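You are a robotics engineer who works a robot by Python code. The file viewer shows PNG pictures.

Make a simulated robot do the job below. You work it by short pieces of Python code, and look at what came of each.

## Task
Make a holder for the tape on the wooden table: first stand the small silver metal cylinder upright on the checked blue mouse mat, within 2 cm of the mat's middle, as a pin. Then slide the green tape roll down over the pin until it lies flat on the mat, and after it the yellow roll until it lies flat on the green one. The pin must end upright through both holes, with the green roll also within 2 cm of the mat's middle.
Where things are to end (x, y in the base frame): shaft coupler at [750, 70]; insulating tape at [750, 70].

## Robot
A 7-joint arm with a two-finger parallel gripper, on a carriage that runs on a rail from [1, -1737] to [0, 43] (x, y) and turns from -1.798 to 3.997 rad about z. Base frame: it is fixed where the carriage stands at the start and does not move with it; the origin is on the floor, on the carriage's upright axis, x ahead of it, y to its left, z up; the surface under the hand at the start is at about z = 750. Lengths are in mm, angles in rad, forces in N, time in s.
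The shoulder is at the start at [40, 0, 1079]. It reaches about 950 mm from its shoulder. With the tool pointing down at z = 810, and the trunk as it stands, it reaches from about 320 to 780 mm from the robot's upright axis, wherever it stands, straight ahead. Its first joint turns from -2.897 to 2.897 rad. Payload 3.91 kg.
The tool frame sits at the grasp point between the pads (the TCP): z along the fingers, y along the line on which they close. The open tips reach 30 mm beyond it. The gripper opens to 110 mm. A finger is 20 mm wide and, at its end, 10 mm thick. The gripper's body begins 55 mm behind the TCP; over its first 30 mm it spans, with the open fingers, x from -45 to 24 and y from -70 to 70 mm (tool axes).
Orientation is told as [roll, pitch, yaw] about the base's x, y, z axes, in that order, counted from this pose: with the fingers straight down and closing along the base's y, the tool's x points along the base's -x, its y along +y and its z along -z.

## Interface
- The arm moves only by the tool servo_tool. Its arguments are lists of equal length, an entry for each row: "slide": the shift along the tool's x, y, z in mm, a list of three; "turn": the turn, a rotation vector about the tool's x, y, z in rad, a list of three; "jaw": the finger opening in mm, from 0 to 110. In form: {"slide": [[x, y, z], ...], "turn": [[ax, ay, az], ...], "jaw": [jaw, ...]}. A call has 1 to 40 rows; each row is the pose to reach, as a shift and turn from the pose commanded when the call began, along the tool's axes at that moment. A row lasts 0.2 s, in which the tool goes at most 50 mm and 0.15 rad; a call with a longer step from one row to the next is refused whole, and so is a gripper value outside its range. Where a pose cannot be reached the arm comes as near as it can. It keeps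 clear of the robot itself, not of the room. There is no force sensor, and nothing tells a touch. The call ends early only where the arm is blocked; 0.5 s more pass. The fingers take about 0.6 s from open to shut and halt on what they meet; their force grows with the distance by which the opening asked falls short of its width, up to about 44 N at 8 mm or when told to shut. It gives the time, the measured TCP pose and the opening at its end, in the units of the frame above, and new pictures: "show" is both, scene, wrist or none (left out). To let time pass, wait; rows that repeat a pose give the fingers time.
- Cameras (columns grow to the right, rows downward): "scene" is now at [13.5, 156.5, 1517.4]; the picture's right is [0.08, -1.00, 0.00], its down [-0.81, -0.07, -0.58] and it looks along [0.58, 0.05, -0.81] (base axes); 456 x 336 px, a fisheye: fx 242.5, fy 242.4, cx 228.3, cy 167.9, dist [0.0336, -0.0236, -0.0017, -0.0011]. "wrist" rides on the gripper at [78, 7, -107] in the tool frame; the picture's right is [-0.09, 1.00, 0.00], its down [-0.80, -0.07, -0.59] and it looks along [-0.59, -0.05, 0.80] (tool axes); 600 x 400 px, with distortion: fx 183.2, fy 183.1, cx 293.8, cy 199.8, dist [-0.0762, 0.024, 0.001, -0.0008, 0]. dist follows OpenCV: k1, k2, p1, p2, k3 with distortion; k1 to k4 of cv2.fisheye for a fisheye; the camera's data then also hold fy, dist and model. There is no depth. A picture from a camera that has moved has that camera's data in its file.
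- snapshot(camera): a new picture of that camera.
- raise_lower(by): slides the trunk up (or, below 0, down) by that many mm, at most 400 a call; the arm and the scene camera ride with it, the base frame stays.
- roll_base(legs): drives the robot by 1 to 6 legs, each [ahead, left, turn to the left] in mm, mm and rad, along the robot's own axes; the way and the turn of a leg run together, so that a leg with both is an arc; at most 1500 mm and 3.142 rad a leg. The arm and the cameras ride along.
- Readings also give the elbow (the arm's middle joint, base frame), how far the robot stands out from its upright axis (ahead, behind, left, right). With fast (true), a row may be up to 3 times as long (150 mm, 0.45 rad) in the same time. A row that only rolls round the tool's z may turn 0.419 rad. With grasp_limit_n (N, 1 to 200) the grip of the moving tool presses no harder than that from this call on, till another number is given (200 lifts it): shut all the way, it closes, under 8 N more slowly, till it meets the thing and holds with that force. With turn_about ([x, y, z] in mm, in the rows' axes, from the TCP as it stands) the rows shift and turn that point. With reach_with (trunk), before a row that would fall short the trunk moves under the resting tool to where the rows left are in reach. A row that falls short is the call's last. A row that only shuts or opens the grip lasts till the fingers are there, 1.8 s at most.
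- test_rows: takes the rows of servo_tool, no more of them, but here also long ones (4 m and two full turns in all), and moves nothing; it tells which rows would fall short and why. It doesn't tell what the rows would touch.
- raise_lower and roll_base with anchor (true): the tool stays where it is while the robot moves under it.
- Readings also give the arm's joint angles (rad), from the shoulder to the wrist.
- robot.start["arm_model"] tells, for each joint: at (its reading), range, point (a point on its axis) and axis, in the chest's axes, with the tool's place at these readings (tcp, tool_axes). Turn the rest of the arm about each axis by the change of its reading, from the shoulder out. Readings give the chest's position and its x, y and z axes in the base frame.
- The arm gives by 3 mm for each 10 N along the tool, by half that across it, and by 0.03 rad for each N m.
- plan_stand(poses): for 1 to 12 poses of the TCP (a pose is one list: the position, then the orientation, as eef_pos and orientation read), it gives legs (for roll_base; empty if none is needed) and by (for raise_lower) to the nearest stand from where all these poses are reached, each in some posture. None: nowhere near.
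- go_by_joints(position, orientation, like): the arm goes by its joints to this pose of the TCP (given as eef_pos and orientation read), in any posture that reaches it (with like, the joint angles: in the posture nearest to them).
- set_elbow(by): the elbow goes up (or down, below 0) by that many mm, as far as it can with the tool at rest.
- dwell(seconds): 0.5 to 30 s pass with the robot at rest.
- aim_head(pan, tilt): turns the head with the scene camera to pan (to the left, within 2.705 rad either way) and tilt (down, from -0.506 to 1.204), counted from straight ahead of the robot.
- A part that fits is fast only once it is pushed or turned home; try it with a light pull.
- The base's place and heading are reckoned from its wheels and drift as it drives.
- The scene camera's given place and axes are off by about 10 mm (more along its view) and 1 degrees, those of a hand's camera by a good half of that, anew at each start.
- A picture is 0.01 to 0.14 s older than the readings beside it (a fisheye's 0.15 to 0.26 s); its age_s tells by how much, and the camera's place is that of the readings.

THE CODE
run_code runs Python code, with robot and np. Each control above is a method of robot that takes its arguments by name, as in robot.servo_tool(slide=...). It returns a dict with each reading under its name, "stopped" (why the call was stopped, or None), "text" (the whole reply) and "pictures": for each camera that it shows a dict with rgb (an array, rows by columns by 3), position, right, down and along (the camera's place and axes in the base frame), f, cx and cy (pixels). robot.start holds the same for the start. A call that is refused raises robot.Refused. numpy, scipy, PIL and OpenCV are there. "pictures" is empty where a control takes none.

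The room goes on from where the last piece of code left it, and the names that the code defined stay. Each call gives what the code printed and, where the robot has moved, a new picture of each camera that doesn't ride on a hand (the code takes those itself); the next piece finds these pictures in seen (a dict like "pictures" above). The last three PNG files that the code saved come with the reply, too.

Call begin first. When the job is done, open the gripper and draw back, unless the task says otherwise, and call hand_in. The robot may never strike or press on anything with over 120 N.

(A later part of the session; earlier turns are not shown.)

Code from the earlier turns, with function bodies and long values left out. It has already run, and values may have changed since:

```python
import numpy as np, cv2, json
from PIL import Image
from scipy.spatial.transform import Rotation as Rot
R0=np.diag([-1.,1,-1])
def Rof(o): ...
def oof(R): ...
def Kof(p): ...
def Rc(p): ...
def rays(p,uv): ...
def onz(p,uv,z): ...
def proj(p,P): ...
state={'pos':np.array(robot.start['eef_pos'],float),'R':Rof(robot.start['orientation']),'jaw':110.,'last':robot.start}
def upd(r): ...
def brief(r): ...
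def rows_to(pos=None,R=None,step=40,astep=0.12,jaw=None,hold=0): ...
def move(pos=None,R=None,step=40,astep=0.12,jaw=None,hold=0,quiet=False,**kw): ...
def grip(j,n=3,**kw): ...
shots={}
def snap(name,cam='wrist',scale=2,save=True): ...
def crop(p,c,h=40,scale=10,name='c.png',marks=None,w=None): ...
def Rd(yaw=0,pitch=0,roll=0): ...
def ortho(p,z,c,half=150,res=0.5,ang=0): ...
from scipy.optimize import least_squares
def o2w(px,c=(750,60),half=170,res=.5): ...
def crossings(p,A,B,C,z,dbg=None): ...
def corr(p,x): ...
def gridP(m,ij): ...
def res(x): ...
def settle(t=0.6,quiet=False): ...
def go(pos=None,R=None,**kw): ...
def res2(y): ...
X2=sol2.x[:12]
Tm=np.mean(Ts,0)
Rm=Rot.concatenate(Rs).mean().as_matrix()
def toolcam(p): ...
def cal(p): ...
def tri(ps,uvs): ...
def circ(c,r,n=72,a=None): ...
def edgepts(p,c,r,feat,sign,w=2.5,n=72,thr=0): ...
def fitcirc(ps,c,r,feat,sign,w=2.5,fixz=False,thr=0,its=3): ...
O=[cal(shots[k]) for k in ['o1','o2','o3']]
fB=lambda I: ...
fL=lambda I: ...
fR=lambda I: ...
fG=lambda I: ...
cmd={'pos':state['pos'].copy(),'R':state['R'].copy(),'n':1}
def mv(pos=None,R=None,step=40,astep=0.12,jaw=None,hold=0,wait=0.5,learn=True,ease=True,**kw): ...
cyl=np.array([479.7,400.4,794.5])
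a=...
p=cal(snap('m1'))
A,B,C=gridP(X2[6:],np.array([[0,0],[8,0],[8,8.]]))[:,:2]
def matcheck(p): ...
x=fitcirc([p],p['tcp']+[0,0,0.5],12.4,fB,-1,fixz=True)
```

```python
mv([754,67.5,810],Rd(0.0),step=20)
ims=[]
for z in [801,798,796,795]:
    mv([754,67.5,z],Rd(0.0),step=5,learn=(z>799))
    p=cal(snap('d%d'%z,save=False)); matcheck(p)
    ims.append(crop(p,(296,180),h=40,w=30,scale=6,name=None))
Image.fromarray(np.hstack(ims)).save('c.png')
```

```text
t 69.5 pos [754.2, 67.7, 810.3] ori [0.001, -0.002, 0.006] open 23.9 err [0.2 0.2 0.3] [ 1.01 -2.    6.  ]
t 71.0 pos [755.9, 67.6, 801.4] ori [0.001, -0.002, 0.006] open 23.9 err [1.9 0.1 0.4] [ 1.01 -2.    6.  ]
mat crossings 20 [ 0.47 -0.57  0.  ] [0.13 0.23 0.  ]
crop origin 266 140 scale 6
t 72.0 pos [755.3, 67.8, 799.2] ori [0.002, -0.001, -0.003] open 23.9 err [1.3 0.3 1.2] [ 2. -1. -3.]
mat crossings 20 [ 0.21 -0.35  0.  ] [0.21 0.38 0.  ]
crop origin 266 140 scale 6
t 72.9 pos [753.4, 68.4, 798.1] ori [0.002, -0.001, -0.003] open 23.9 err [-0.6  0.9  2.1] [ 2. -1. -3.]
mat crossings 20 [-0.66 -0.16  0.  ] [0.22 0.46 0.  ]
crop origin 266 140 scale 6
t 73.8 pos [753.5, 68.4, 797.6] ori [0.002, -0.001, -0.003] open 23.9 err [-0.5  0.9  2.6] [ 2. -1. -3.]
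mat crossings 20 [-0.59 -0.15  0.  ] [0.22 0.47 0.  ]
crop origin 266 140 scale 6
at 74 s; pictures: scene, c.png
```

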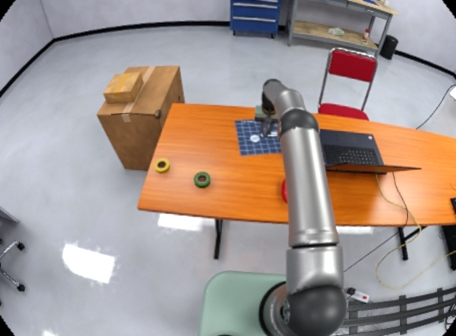

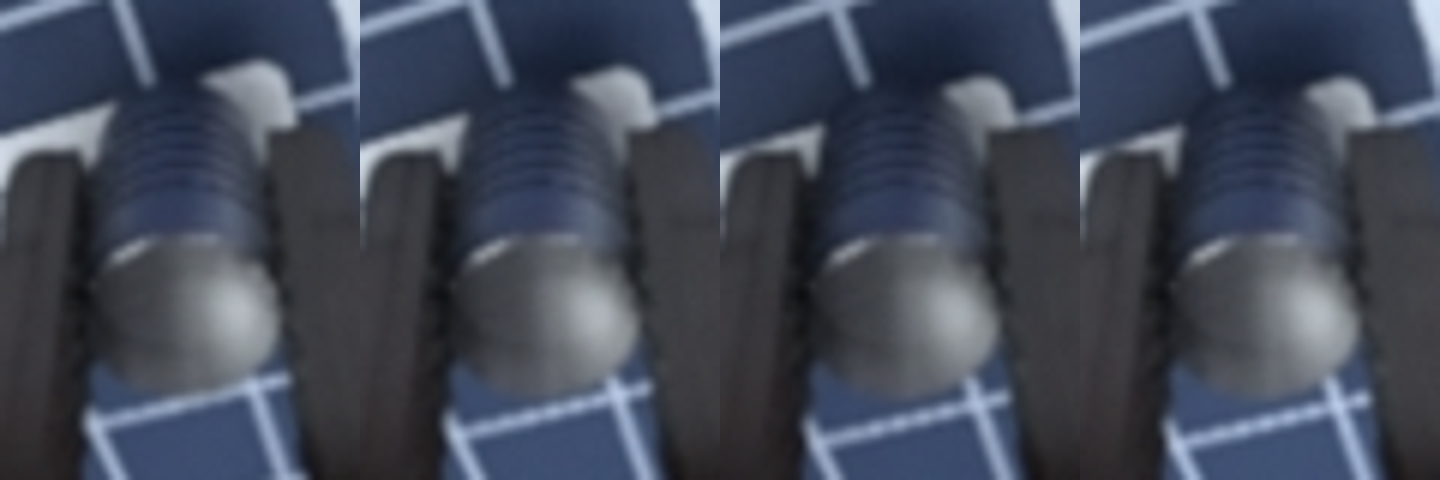

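```python
mv([754,67.5,796.5],Rd(0.0),step=5,learn=False)
js=[22,24,26,28,31,35,42,50,56,56]
r=robot.servo_tool(slide=[[0,0,0]]*len(js),turn=[[0,0,0]]*len(js),jaw=js); state['jaw']=56; upd(r); brief(r)
settle()
p=cal(snap('r0',save=False))
mv([754,67.5,845],Rd(0.0),step=15)
p1=cal(snap('r1'))
pin=np.array([753.5,68.4,797.5])
Image.fromarray(np.hstack([crop(q,proj(q,pin)[0]-[0,10],h=40,w=45,scale=7,name=None,marks=np.r_[proj(q,circ(pin,12.5,36)),proj(q,circ([pin[0],pin[1],753],12.5,36))]) for q in (p,p1)])).save('c.png')
```

```text
t 74.7 pos [752.2, 67.9, 797.2] ori [0.002, -0.001, -0.003] open 23.9 err [-1.8  0.4  0.7] [ 2. -1. -3.]
t 77.7 pos [752.3, 67.9, 797.2] ori [0.002, -0.001, -0.003] open 56.0 stopped None q [-0.086, 1.326, 0.026, 0.717, -0.028, 1.094, 0.108]
t 78.3 pos [752.3, 67.9, 797.2] ori [0.002, -0.001, -0.003] open 56.0 stopped None q [-0.086, 1.326, 0.026, 0.717, -0.028, 1.094, 0.108]
t 80.4 pos [754.2, 68.1, 844.8] ori [0.002, -0.001, -0.003] open 56.0 err [ 0.2  0.6 -0.2] [ 2. -1. -3.]
crop origin 252 144 scale 7
crop origin 250 114 scale 7
at 80 s; pictures: scene, r1.png, c.png
```

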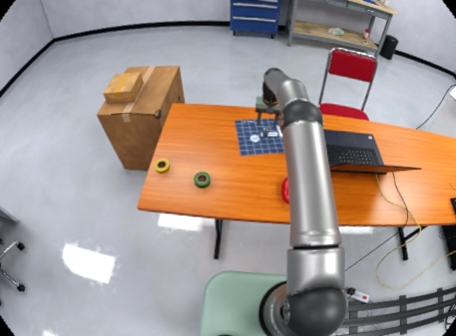

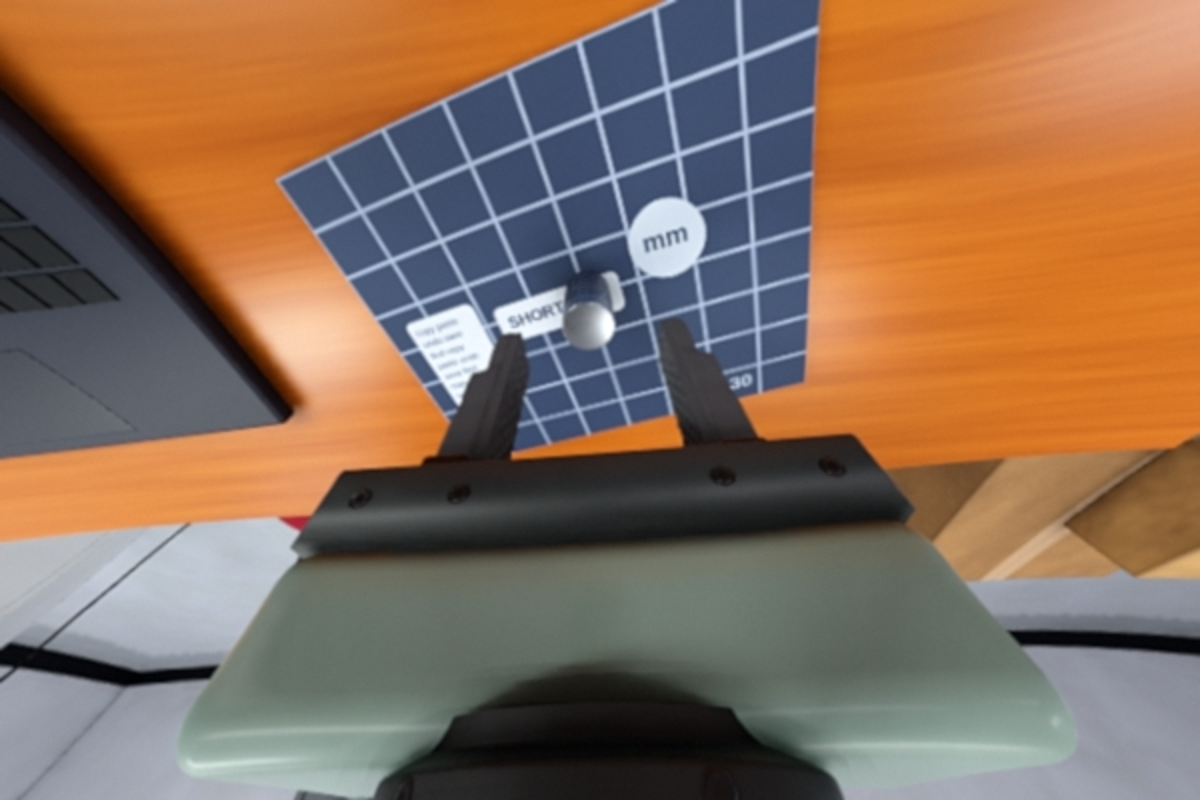

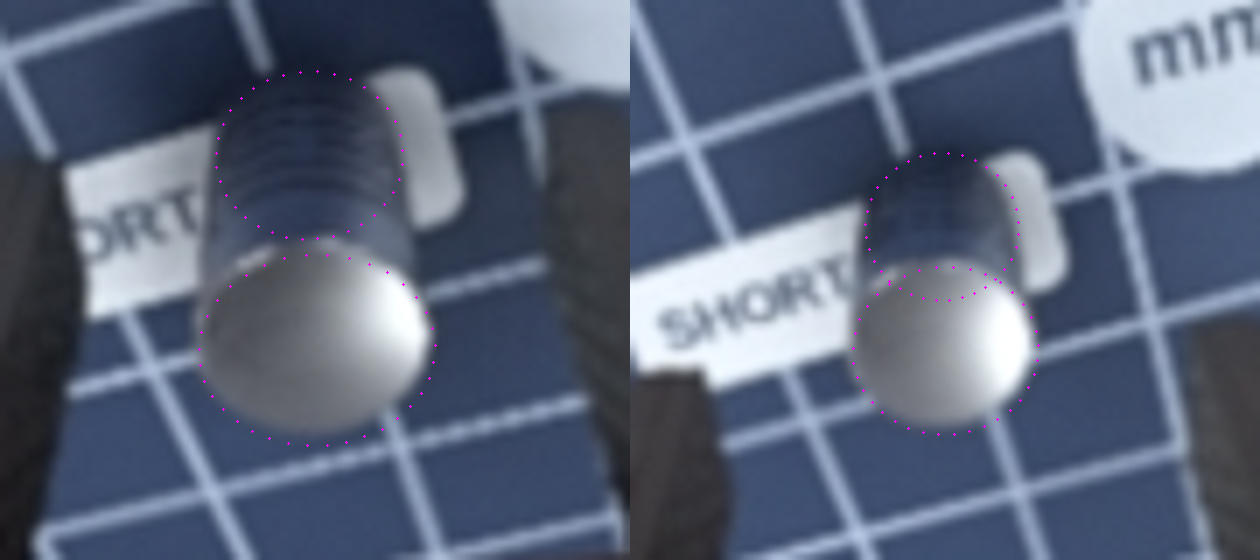

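```python
def matcam(p,verbose=True):
    q=p
    for it in range(2):
        o=crossings(q,A,B,C,X2[8])
        f=lambda d: np.r_[((proj(corr(p,d),gridP(X2[6:],o[:,:2]))-o[:,2:])/0.12).ravel(),d[:3]/0.8,d[3:]/0.002]
        s_=least_squares(f,np.zeros(6),loss='soft_l1',x_scale='jac'); q=corr(p,s_.x)
    M=Rc(q)@Rm.T; q['tcp2']=q['position']-M@Tm; q['Rt2']=M
    if verbose: print('n',len(o),'tcp by mat',q['tcp2'],'ori',oof(M).round(3).tolist(),'read',p['tcp'])
    return q
mv([750,67.5,850],Rd(-1.0),astep=0.2*0.7); snap('r2',save=False)
mv([750,67.5,850],Rd(0.9),astep=0.2*0.7); snap('r3',save=False)
Q=[matcam(cal(shots[k])) for k in ['r0','r1','r2','r3']]
fRB=lambda I:I[...,0]-0.7*I[...,2]
x=fitcirc(Q,[752,68,797],12.4,fRB,-1); print(x)
pin=x[0][:3]
Image.fromarray(np.hstack([crop(q,proj(q,pin)[0]-[0,10],h=35,w=25,scale=7,name=None,marks=np.r_[proj(q,circ(pin,12.5,36)),proj(q,circ([pin[0],pin[1],752.3],12.5,36))]) for q in Q])).save('c.png')
```

```text
t 83.7 pos [750.3, 66.6, 851.0] ori [0.001, -0.002, -0.996] open 56.0 err [ 0.3 -0.9  1. ] [-1.14 -1.92  4.  ]
t 88.7 pos [750.3, 68.3, 851.9] ori [0.002, -0.001, 0.898] open 56.0 err [0.3 0.8 1.9] [ 2.03  0.94 -2.  ]
n 19 tcp by mat [753.08  67.87 797.52] ori [0.001, -0.002, -0.004] read [752.3  67.9 797.2]
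n 26 tcp by mat [754.04  69.12 843.76] ori [0.001, -0.002, -0.004] read [754.2  68.1 844.8]
n 20 tcp by mat [749.41  66.7  851.66] ori [0.001, -0.002, -0.996] read [750.3  66.6 851. ]
n 23 tcp by mat [750.13  69.01 851.02] ori [0.002, -0.001, 0.898] read [750.3  68.3 851.9]
(array([752.88,  68.21, 796.85,  12.51]), np.float64(0.20003665442593288), [72, 68, 72, 72])
crop origin 271 147 scale 7
crop origin 269 118 scale 7
crop origin 273 115 scale 7
crop origin 267 117 scale 7
at 89 s; pictures: scene, c.png
```

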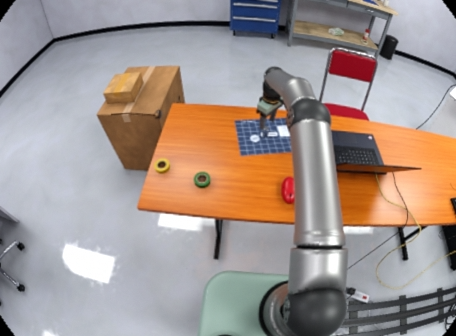

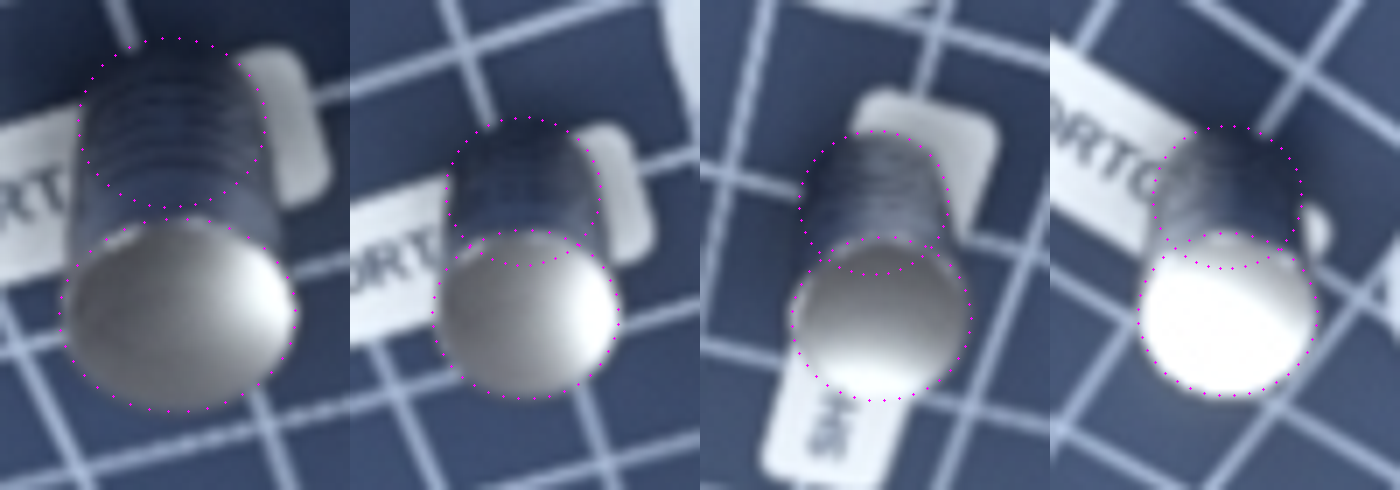

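```python
mv([740,80,875],Rd(0.6),astep=0.14,wait=0,learn=False)
mv([489.5,300.1,865],Rd(0.3),jaw=90)
mv([489.5,300.1,815],Rd(0.3),step=20)
p=cal(snap('g1'))
grn=np.array([489.5,300.1,768.])
x=fitcirc([p],grn,17.1,fG,1,fixz=True); print(x, p['Rt'].T@(x[0][:3]-p['tcp']))
x2=fitcirc([p],grn,20.6,fR,-1,fixz=True); print(x2)
crop(p,proj(p,grn)[0],h=60,w=90,scale=6,marks=np.r_[proj(p,circ(grn,17.1,36)),proj(p,circ(grn,31.3,36)),proj(p,circ([grn[0],grn[1],750],31.3,36))]);
```

```text
t 89.9 pos [739.1, 83.1, 874.5] ori [0.001, -0.003, 0.6] open 56.0 err [-0.9  3.1 -0.5] [ 2.52 -1.91  0.  ]
t 93.5 pos [490.9, 299.7, 866.1] ori [-0.004, 0.003, 0.305] open 90.1 err [ 1.4 -0.4  1.1] [-4.71  1.67  5.01]
t 95.2 pos [490.0, 299.7, 815.7] ori [-0.005, 0.003, 0.298] open 90.1 err [ 0.5 -0.4  0.7] [-5.66  1.39 -1.99]
(array([489.73, 299.81, 768.  ,  17.12]), np.float64(0.01404728922594245), [72]) [ 0.08  0.42 47.7 ]
(array([489.84, 299.81, 768.  ,  20.6 ]), np.float64(0.004992396222849749), [72])
crop origin 205 104 scale 6
at 95 s; pictures: scene, g1.png, c.png
```

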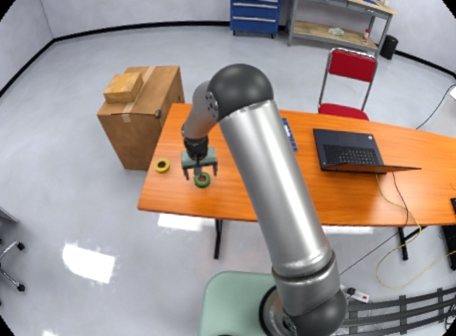

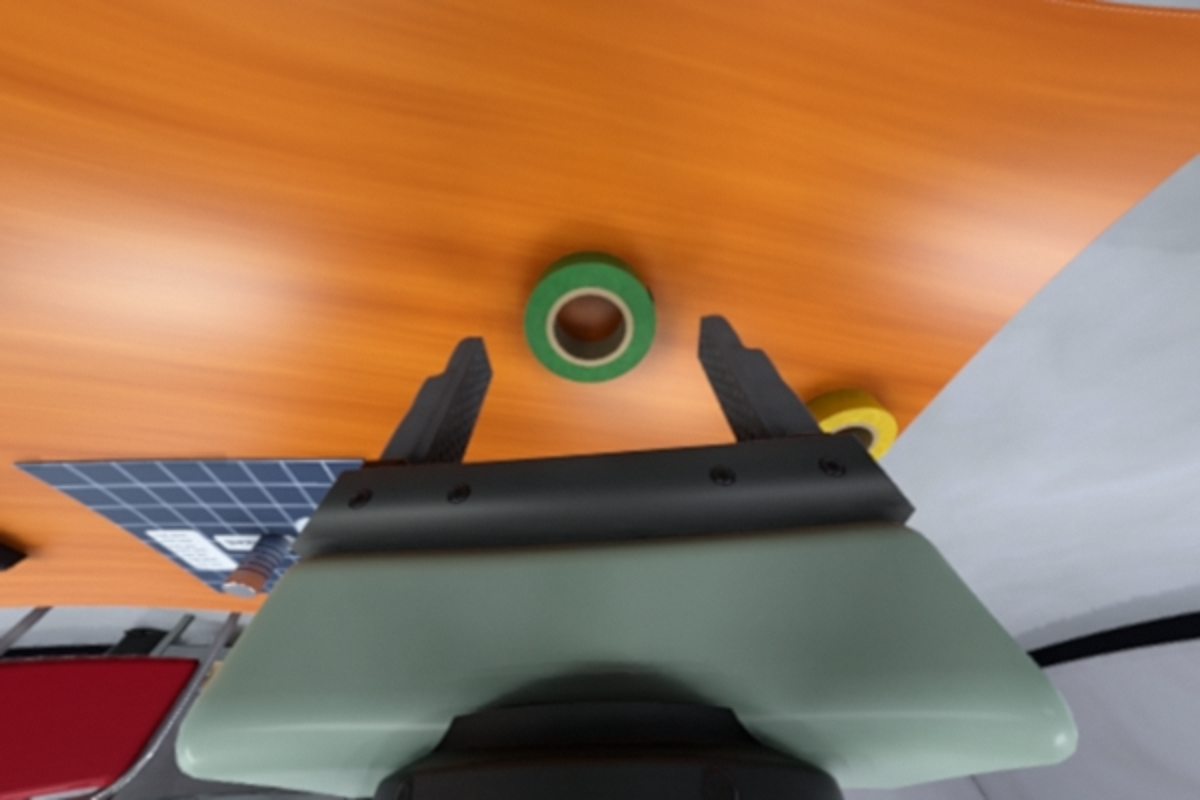

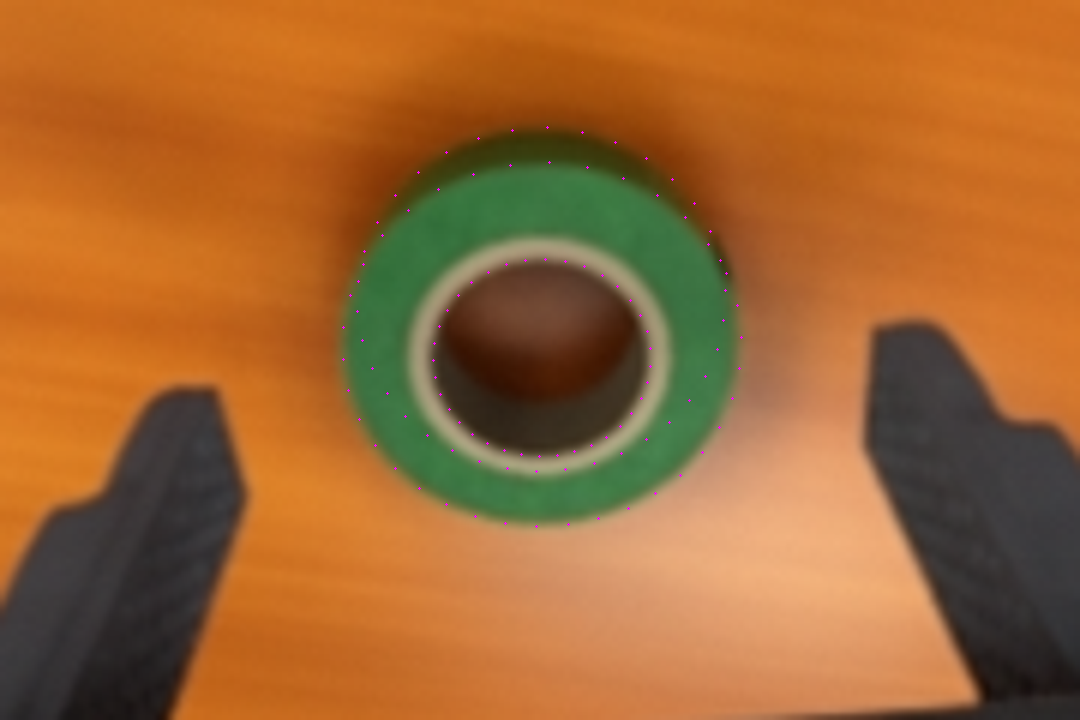

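```python
mv([489.6,300.0,784],Rd(0.3),step=12,jaw=82)
p=cal(snap('g2',save=False))
x=fitcirc([p],grn,17.1,fG,1,fixz=True); print(x, p['Rt'].T@(x[0][:3]-p['tcp']))
a=crop(p,proj(p,grn)[0],h=50,w=65,scale=5,name=None)
if np.linalg.norm(x[0][:2]-p['tcp'][:2])<3 and x[1]<0.4:
    grip(69,n=3,grasp_limit_n=20); grip(0,n=5); settle()
    p=cal(snap('g3',save=False)); zg=state['pos'][2]
    x=fitcirc([p],grn,17.1,fG,1,fixz=True); print(x, p['Rt'].T@(x[0][:3]-p['tcp']))
    a=np.hstack([a,crop(p,proj(p,grn)[0],h=50,w=65,scale=5,name=None)])
Image.fromarray(a).save('c.png')
```

```text
t 96.9 pos [489.9, 301.2, 783.3] ori [-0.006, -0.003, 0.296] open 81.9 err [ 0.3  1.2 -0.7] [-4.85 -4.63 -4.01]
(array([490.15, 300.55, 768.  ,  17.29]), np.float64(0.08566994857116939), [72]) [-0.  -0.6 15.3]
crop origin 229 132 scale 5
t 98.7 pos [490.0, 301.2, 783.3] ori [-0.006, -0.003, 0.296] open 69.0 stopped None q [-0.571, 0.916, 0.03, 1.693, -0.059, 0.532, 0.342]
t 100.3 pos [490.0, 301.2, 783.4] ori [-0.006, -0.003, 0.296] open 59.9 stopped None q [-0.571, 0.916, 0.03, 1.693, -0.059, 0.532, 0.342]
t 100.9 pos [490.0, 301.2, 783.4] ori [-0.006, -0.003, 0.296] open 59.9 stopped None q [-0.571, 0.916, 0.03, 1.693, -0.059, 0.532, 0.342]
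(array([489.96, 301.48, 768.  ,  17.28]), np.float64(0.01888953022807982), [72]) [ 0.    0.37 15.4 ]
crop origin 229 132 scale 5
at 101 s; pictures: scene, c.png
```

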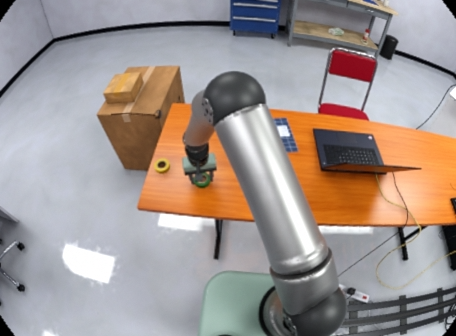

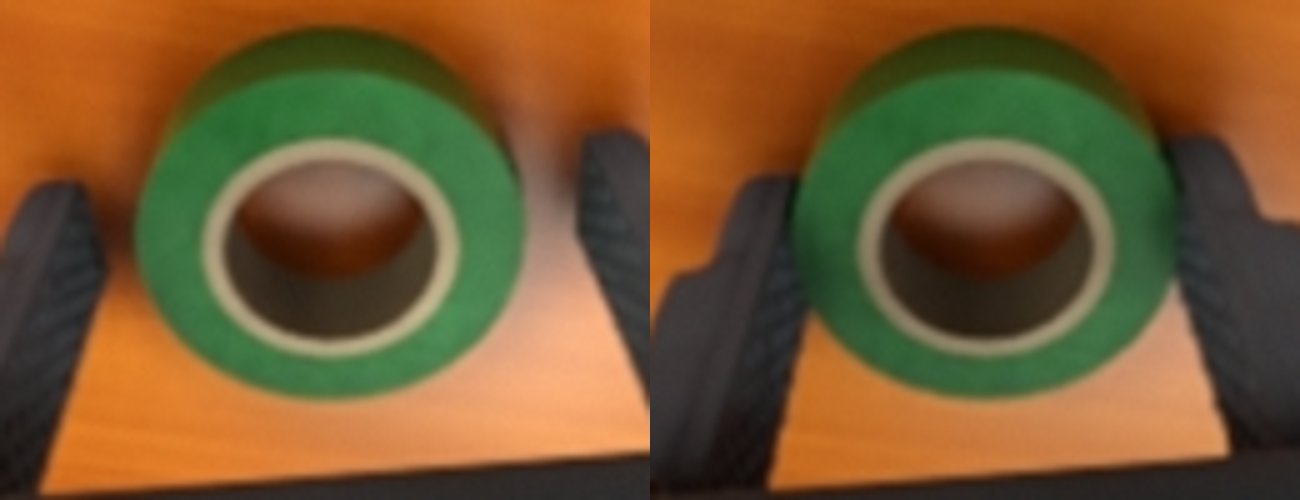

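```python
mv([489.8,300.8,865],Rd(0.3),step=20)
mv([753,145,865],Rd(0.0),step=35)
p=cal(snap('g4')); q=matcam(p)
print('pin',fitcirc([q],pin,12.4,fRB,-1,fixz=True))
def held(p,zt,rh=17.2):
    c=p['tcp']+p['Rt']@[0,0,zt]
    q=dict(p); q['position']=R0@Tm; M=R0@Rm; q['right'],q['down'],q['along']=M.T
    x=fitcirc([q],[0,0,-zt],rh+3.45,fR if held.col=='g' else fB,-1,fixz=True); 
    x1=fitcirc([q],[0,0,-zt],rh,fG,1,fixz=True)
    print('held core',R0@x[0][:3],x[0][3],x[1],' hole',R0@x1[0][:3],x1[0][3],x1[1]); return R0@x[0][:3]
held.col='g'
held(cal(shots['g3']),15.4); hc=held(p,15.4)
```

```text
t 103.2 pos [488.8, 300.5, 863.0] ori [-0.006, -0.003, 0.296] open 59.9 err [-1.  -0.3 -2. ] [-4.85 -4.63 -4.01]
t 106.9 pos [754.0, 148.3, 867.3] ori [0.003, -0.002, 0.0] open 59.9 err [1.  3.3 2.3] [ 3. -2.  0.]
n 19 tcp by mat [754.22 147.38 867.23] ori [0.002, -0.001, -0.001] read [754.  148.3 867.3]
pin (array([753.04,  68.68, 796.85,  12.45]), np.float64(0.20006105551609465), [72])
held core [-0.93  0.45 15.4 ] 20.676930096542876 0.08095983497526404  hole [-0.86  0.48 15.4 ] 17.242811273549545 0.008837177303622212
held core [-0.95  0.47 15.4 ] 20.71638741093193 0.025796377070889775  hole [-0.87  0.41 15.4 ] 17.301821360246088 0.09990646438299677
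at 107 s; pictures: scene, g4.png
```

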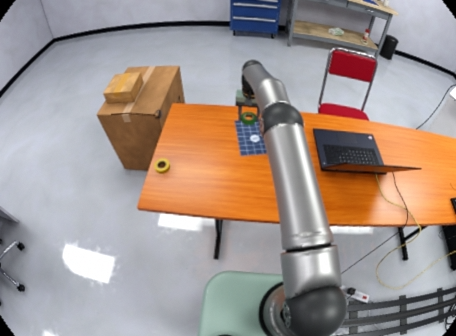

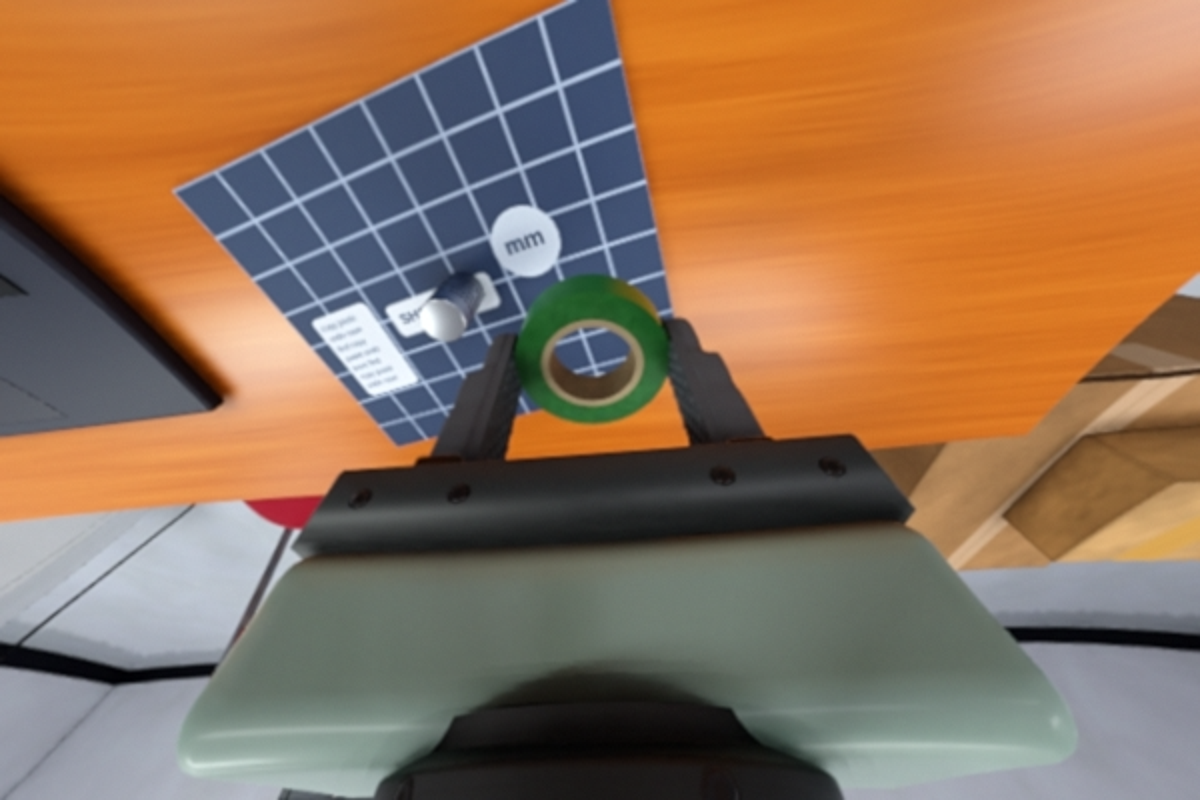

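```python
hc=np.array([-0.6,0.45,15.4])
tgt=np.array([pin[0]-0.6,pin[1]-0.45])
def look(name,h=55,w=60,scale=6):
    p=cal(snap(name,save=False)); q=matcam(p)
    e=(q['tcp2']+q['Rt2']@(hc+[0,0,10]))[:2]-pin[:2]; print('hole - pin',e)
    a=crop(q,(295,175),h=h,w=w,scale=scale,name=None,marks=proj(q,circ(pin,12.5,36)))
    return e,a,q
mv([*tgt,862],Rd(0.0),step=25)
mv([*tgt,838],Rd(0.0),step=10)
e,a,q=look('g5'); Image.fromarray(a).save('c.png')
```

```text
t 108.8 pos [751.3, 68.8, 861.1] ori [0.001, -0.002, 0.0] open 59.9 err [-0.98  1.04 -0.9 ] [ 1. -2.  0.]
t 110.6 pos [751.7, 67.2, 836.8] ori [0.003, -0.002, 0.0] open 59.9 err [-0.58 -0.56 -1.2 ] [ 3. -2.  0.]
n 20 tcp by mat [751.77  67.31 836.33] ori [0.002, -0.001, -0.001] read [751.7  67.2 836.8]
hole - pin [-0.48 -0.39]
crop origin 235 120 scale 6
at 111 s; pictures: scene, c.png
```

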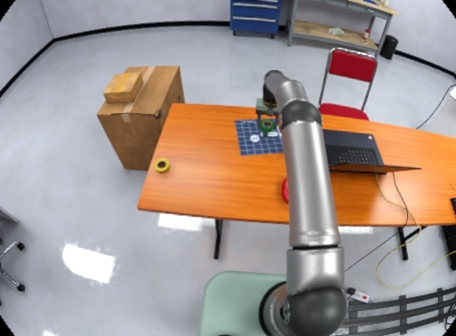

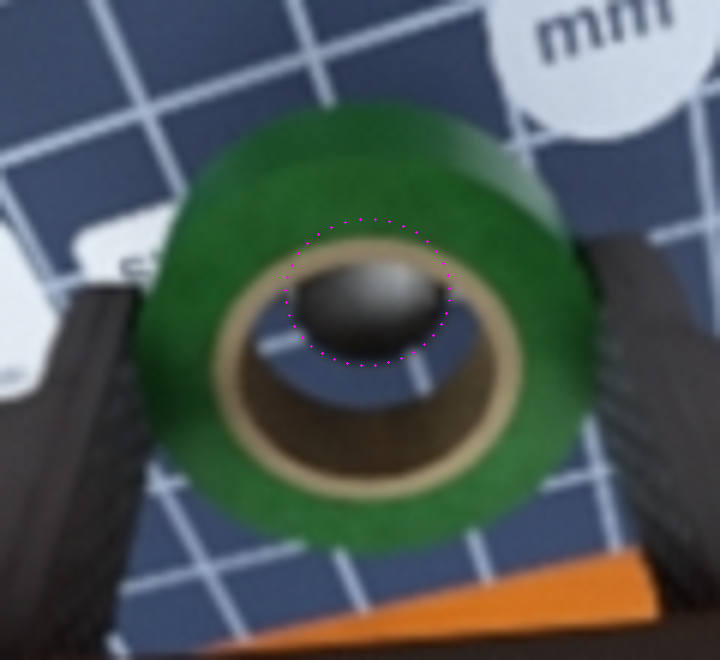

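```python
ims=[]
for z in [826,812,798]:
    mv([*tgt,z],Rd(0.0),step=6)
    e,a,q=look('g6_%d'%z,h=50,w=45,scale=5); ims.append(a)
    if np.linalg.norm(e)>2.5: print('stop'); break
Image.fromarray(np.hstack(ims)).save('c.png')
```

```text
t 112.2 pos [750.5, 66.9, 824.7] ori [0.003, -0.002, 0.0] open 59.9 err [-1.78 -0.86 -1.3 ] [ 3. -2.  0.]
n 19 tcp by mat [751.13  67.32 824.12] ori [0.002, -0.002, -0.001] read [750.5  66.9 824.7]
hole - pin [-1.11 -0.39]
crop origin 250 125 scale 5
t 113.9 pos [750.8, 68.2, 811.7] ori [0.003, -0.002, 0.0] open 59.9 err [-1.48  0.44 -0.3 ] [ 3. -2.  0.]
n 18 tcp by mat [751.76  67.38 811.38] ori [0.002, -0.001, -0.001] read [750.8  68.2 811.7]
hole - pin [-0.5  -0.33]
crop origin 250 125 scale 5
t 115.5 pos [751.1, 68.8, 797.6] ori [0.003, -0.002, 0.0] open 59.9 err [-1.18  1.04 -0.4 ] [ 3. -2.  0.]
n 17 tcp by mat [751.81  68.8  797.29] ori [0.002, -0.001, -0.001] read [751.1  68.8 797.6]
hole - pin [-0.45  1.09]
crop origin 250 125 scale 5
at 116 s; pictures: scene, c.png
```

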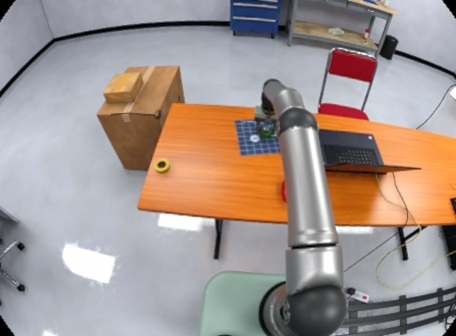

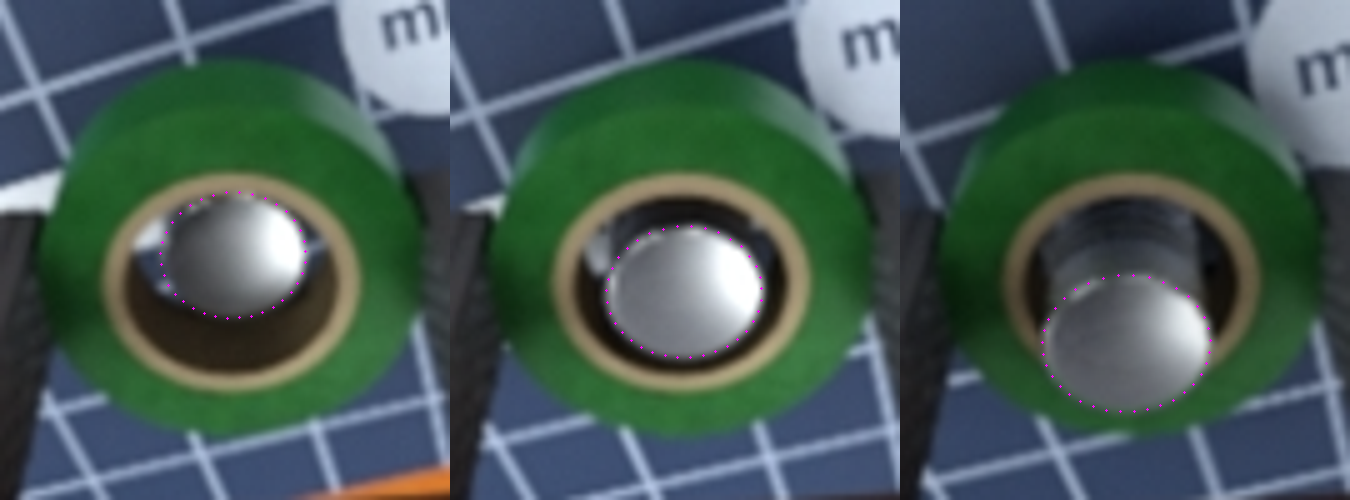

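```python
ims=[]
for z in [790,786.5,785]:
    mv([*tgt,z],Rd(0.0),step=4,learn=z>789)
    e,a,q=look('g7_%d'%z,h=50,w=45,scale=5); ims.append(a)
Image.fromarray(np.hstack(ims)).save('c.png')
```

```text
t 117.0 pos [752.4, 67.7, 791.0] ori [0.003, -0.002, 0.0] open 59.9 err [ 0.12 -0.06  1.  ] [ 3. -2.  0.]
n 18 tcp by mat [752.71  67.47 789.63] ori [0.002, -0.001, -0.001] read [752.4  67.7 791. ]
hole - pin [ 0.45 -0.24]
crop origin 250 125 scale 5
t 118.1 pos [753.7, 67.2, 787.3] ori [0.001, -0.002, 0.0] open 59.9 err [ 1.42 -0.56  0.8 ] [ 1. -2.  0.]
n 17 tcp by mat [753.59  67.58 786.49] ori [0.001, -0.001, -0.001] read [753.7  67.2 787.3]
hole - pin [ 1.34 -0.15]
crop origin 250 125 scale 5
t 119.0 pos [752.6, 67.1, 787.5] ori [0.001, -0.002, 0.0] open 59.9 err [ 0.32 -0.66  2.5 ] [ 1. -2.  0.]
n 17 tcp by mat [752.82  67.   786.45] ori [0.001, -0.002, 0.0] read [752.6  67.1 787.5]
hole - pin [ 0.58 -0.74]
crop origin 250 125 scale 5
at 119 s; pictures: scene, c.png
```

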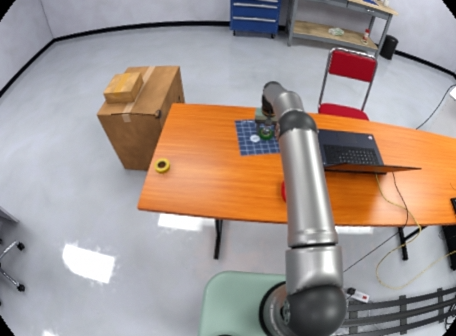

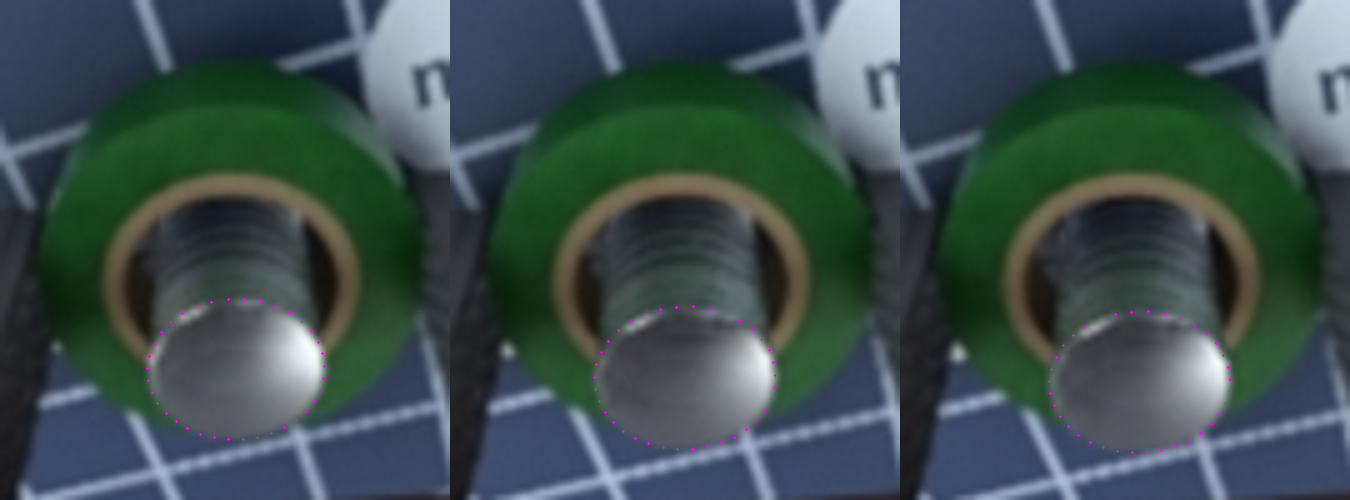

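```python
mv([*tgt,786],Rd(0.0),step=4,learn=False)
js=[58,61,64,68,74,82,86,86]
r=robot.servo_tool(slide=[[0,0,0]]*len(js),turn=[[0,0,0]]*len(js),jaw=js); state['jaw']=86; upd(r); brief(r)
settle()
mv([*tgt,850],Rd(0.0),step=15)
p=cal(snap('g8')); q=matcam(p)
print('pin',fitcirc([q],pin,12.4,fRB,-1,fixz=True))
g=fitcirc([q],[753,68,770.8],31.2,lambda I:I[...,1]-I[...,2],-1,fixz=True); print(g)
crop(q,proj(q,pin)[0],h=55,w=60,scale=7,marks=np.r_[proj(q,circ(pin,12.5,36)),proj(q,circ([753,68,770.8],31.2,36))]);
```

```text
t 119.8 pos [752.5, 67.0, 787.5] ori [0.001, -0.002, 0.0] open 59.9 err [ 0.22 -0.76  1.5 ] [ 1. -2.  0.]
t 122.4 pos [752.6, 65.7, 786.0] ori [0.0, 0.005, 0.001] open 85.9 stopped None q [-0.096, 1.354, -0.01, 0.695, 0.01, 1.096, 0.089]
t 123.0 pos [752.6, 65.7, 785.9] ori [0.0, 0.005, 0.001] open 85.9 stopped None q [-0.096, 1.354, -0.01, 0.695, 0.01, 1.096, 0.089]
t 125.3 pos [753.6, 69.1, 848.8] ori [0.0, 0.005, 0.001] open 85.9 err [ 1.32  1.34 -1.2 ] [-0.  5.  1.]
n 26 tcp by mat [753.5   69.22 849.11] ori [-0.001, 0.004, -0.0] read [753.6  69.1 848.8]
pin (array([752.79,  68.09, 796.85,  12.62]), np.float64(0.11043730865639567), [72])
(array([753.39,  67.63, 770.8 ,  31.26]), np.float64(0.19926972525881936), [72])
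crop origin 234 106 scale 7
at 125 s; pictures: scene, g8.png, c.png
```

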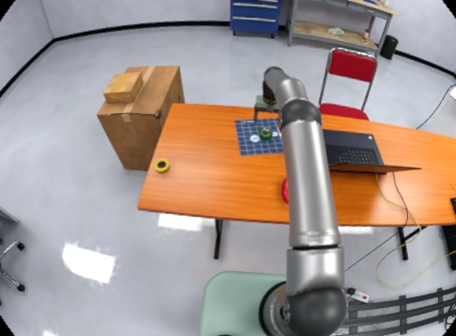

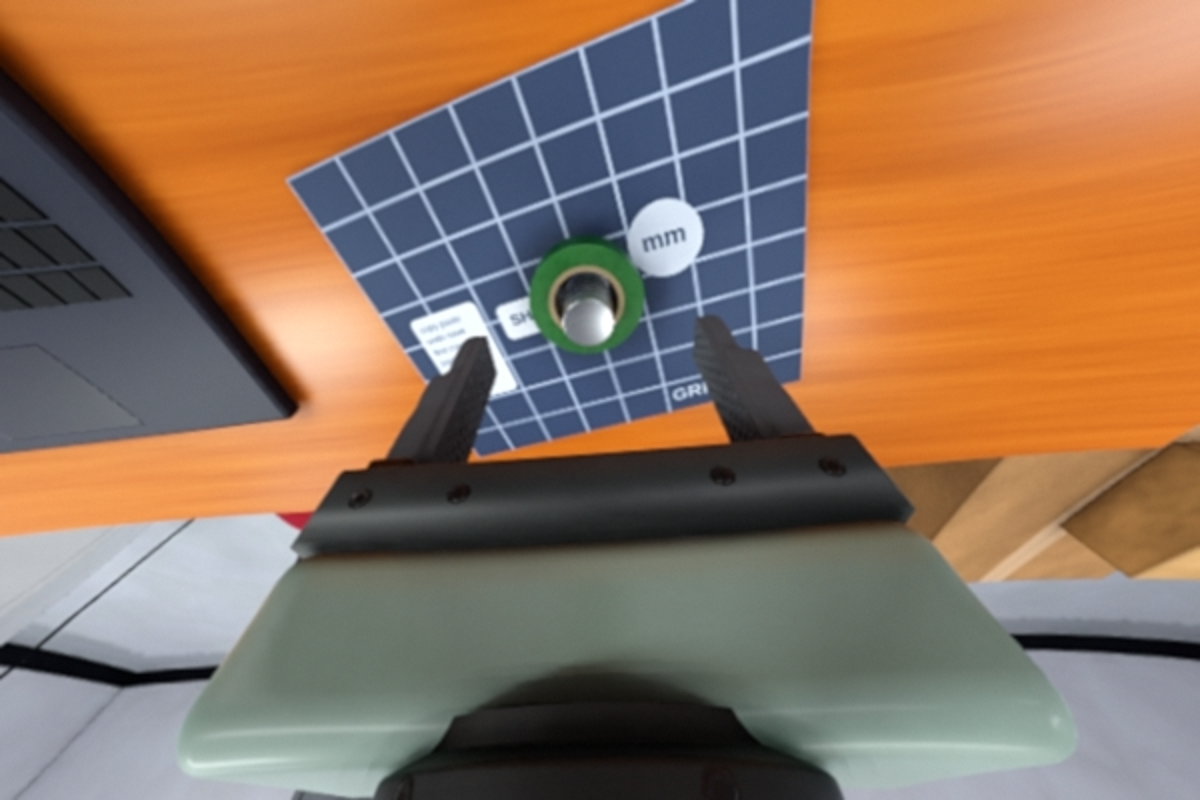

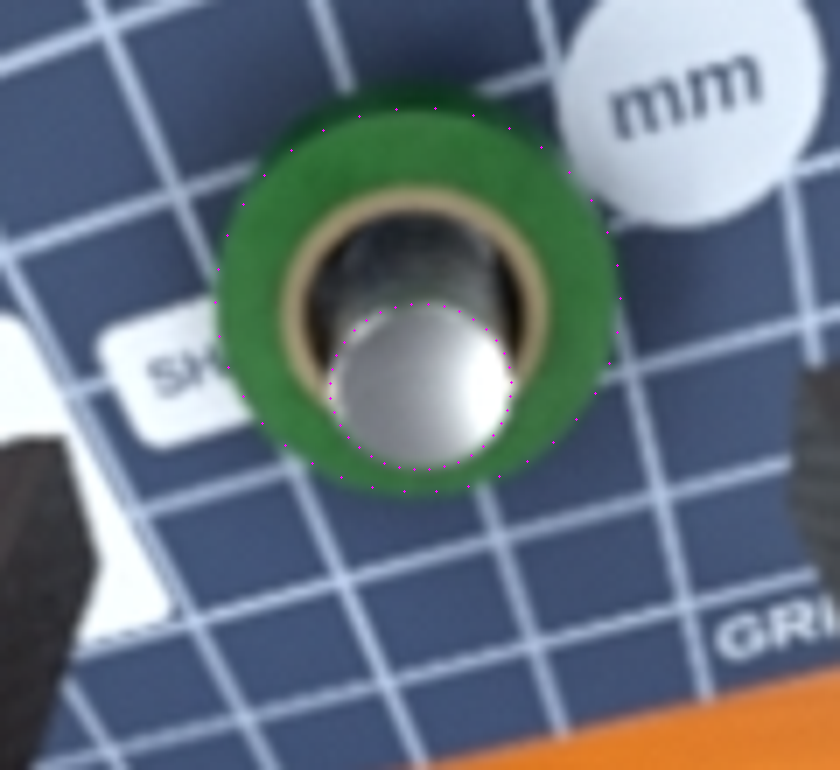

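```python
yel=np.array([536.0,474.0,766.])
mv([745,80,875],Rd(0.0),wait=0,learn=False)
mv([536,474,860],Rd(0.3),jaw=90); p0=cal(snap('y0',save=False))
mv([536,474,815],Rd(0.3),step=20)
p=cal(snap('y1'))
x=fitcirc([p],yel,17.1,fG,1,fixz=True); print(x, p['Rt'].T@(x[0][:3]-p['tcp']))
allv=O[:2]+[cal(shots['h1']),p0,p]
print(fitcirc(allv,yel,17.1,fG,1)); print(fitcirc(allv,yel,20.6,fB,-1)); print(fitcirc(allv,yel,31.5,fG,-1))
crop(p,proj(p,yel)[0],h=60,w=90,scale=6,marks=np.r_[proj(p,circ(yel,17.1,36)),proj(p,circ(yel,31.3,36)),proj(p,circ([yel[0],yel[1],750],31.3,36))]);
```

```text
t 126.0 pos [746.1, 79.8, 874.6] ori [-0.001, 0.003, 0.001] open 85.9 err [ 1.1 -0.2 -0.4] [-1.  3.  1.]
t 130.4 pos [536.6, 474.6, 860.0] ori [0.005, 0.0, 0.299] open 90.2 err [0.6 0.6 0. ] [ 4.78  1.48 -1.  ]
t 132.1 pos [535.5, 475.6, 813.9] ori [0.005, 0.0, 0.299] open 90.2 err [-0.5  1.6 -1.1] [ 4.78  1.48 -1.  ]
(array([536.66, 472.49, 766.  ,  17.43]), np.float64(0.018903899168876137), [72]) [-0.19 -3.55 47.88]
(array([535.44, 472.14, 768.21,  17.11]), np.float64(0.2029828544165042), [72, 72, 72, 72, 72])
(array([535.31, 472.23, 768.37,  20.92]), np.float64(0.3174599150459194), [72, 72, 72, 72, 72])
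(array([535.48, 472.23, 768.16,  31.42]), np.float64(0.20093918862555782), [72, 72, 72, 72, 72])
crop origin 204 103 scale 6
at 132 s; pictures: scene, y1.png, c.png
```

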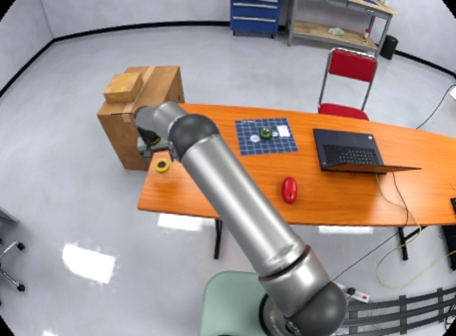

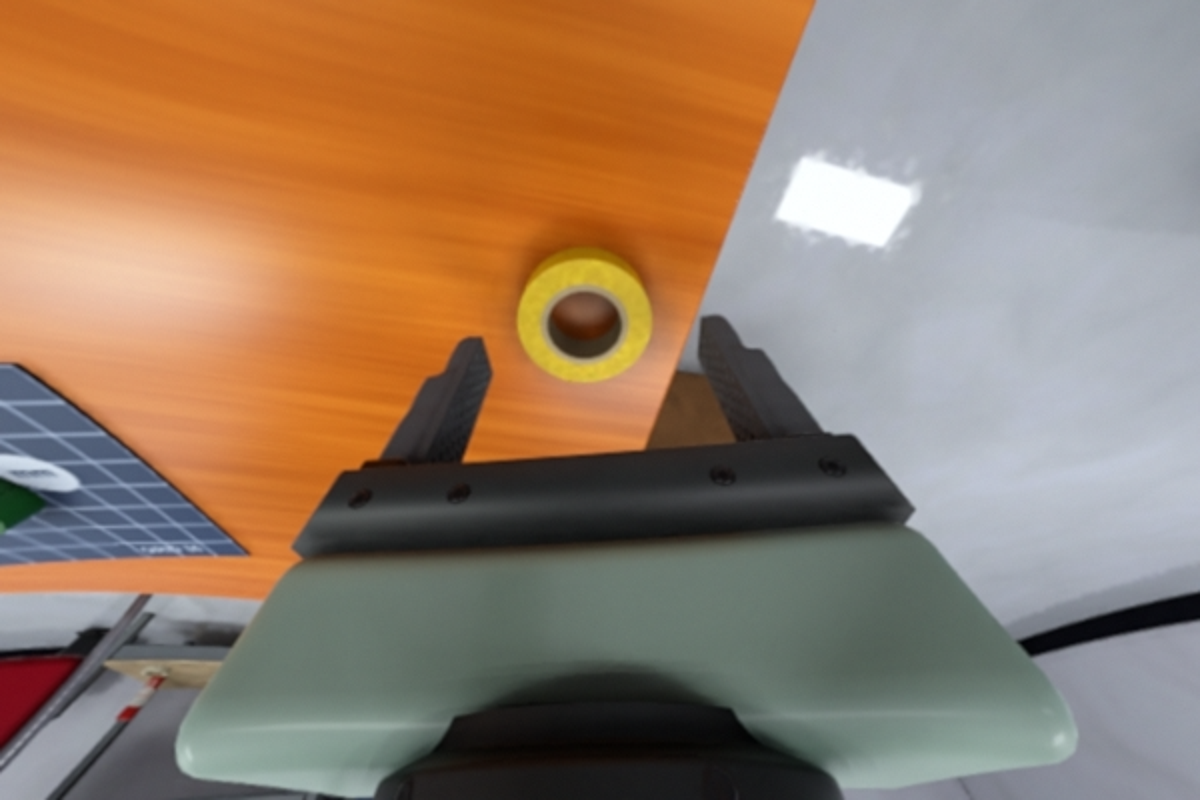

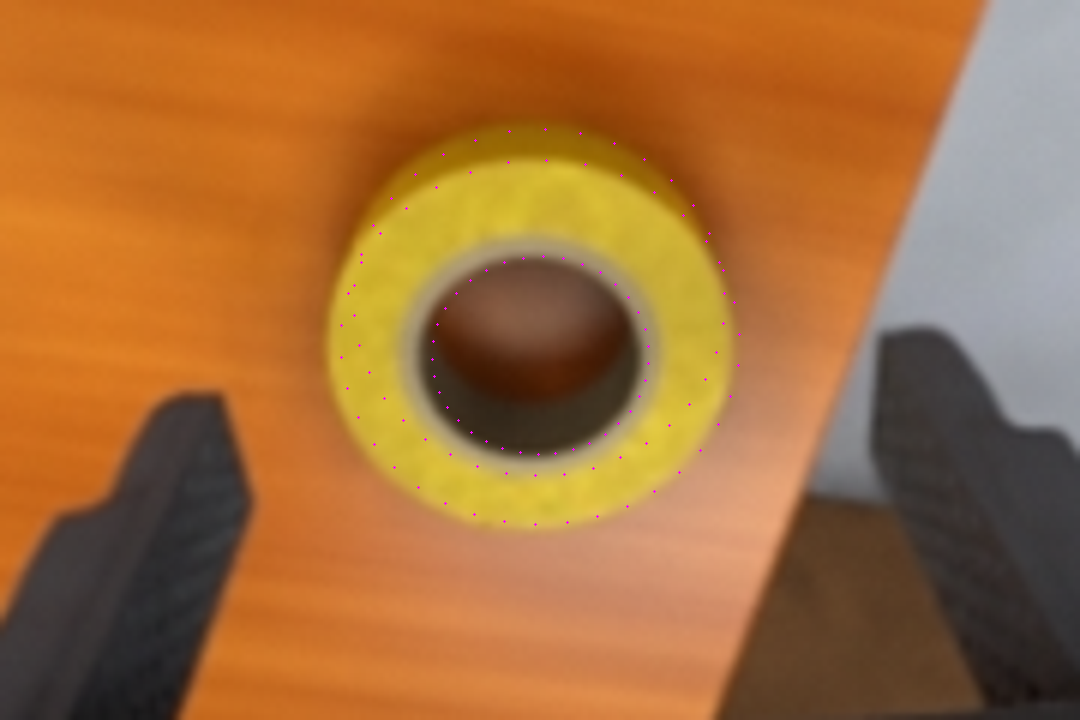

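```python
yel=np.array([535.5,472.2,768.1])
mv([535.5,472.0,805],Rd(0.3),step=12,jaw=82)
mv([535.5,472.0,784.3],Rd(0.3),step=10)
p=cal(snap('y2',save=False))
x=fitcirc([p],yel,17.1,fG,1,fixz=True); print(x, p['Rt'].T@(x[0][:3]-p['tcp']))
a=crop(p,proj(p,yel)[0],h=50,w=65,scale=5,name=None)
if np.linalg.norm(x[0][:2]-p['tcp'][:2])<3 and x[1]<0.4:
    grip(69,n=3,grasp_limit_n=20); grip(0,n=5); settle()
    p=cal(snap('y3',save=False)); zg=state['pos'][2]
    held.col='y'; held(p,zg-768.1)
    a=np.hstack([a,crop(p,proj(p,yel)[0],h=50,w=65,scale=5,name=None)])
Image.fromarray(a).save('c.png')
```

```text
t 133.4 pos [536.0, 472.7, 804.9] ori [-0.003, 0.004, 0.297] open 81.6 err [ 0.5  0.7 -0.1] [-4.04  2.94 -2.99]
t 134.9 pos [535.1, 472.7, 784.1] ori [-0.003, 0.004, 0.297] open 81.6 err [-0.4  0.7 -0.2] [-4.04  2.94 -2.99]
(array([536.01, 471.85, 768.1 ,  17.3 ]), np.float64(0.006418291871888471), [72]) [-0.69 -1.03 16.  ]
crop origin 231 132 scale 5
t 136.1 pos [535.1, 472.7, 784.2] ori [-0.003, 0.004, 0.297] open 68.8 stopped None q [-0.744, 1.23, 0.038, 0.967, -0.045, 0.949, 0.485]
t 137.7 pos [535.1, 472.7, 784.2] ori [-0.003, 0.004, 0.297] open 59.9 stopped None q [-0.744, 1.23, 0.038, 0.967, -0.045, 0.949, 0.485]
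t 138.3 pos [535.1, 472.7, 784.2] ori [-0.003, 0.004, 0.297] open 59.9 stopped None q [-0.744, 1.23, 0.038, 0.967, -0.045, 0.949, 0.485]
held core [-0.2   0.66 16.1 ] 20.7997081166225 0.2889535216401171  hole [-0.65  0.45 16.1 ] 17.39060860590818 0.09847887081638973
crop origin 231 132 scale 5
at 138 s; pictures: scene, c.png
```

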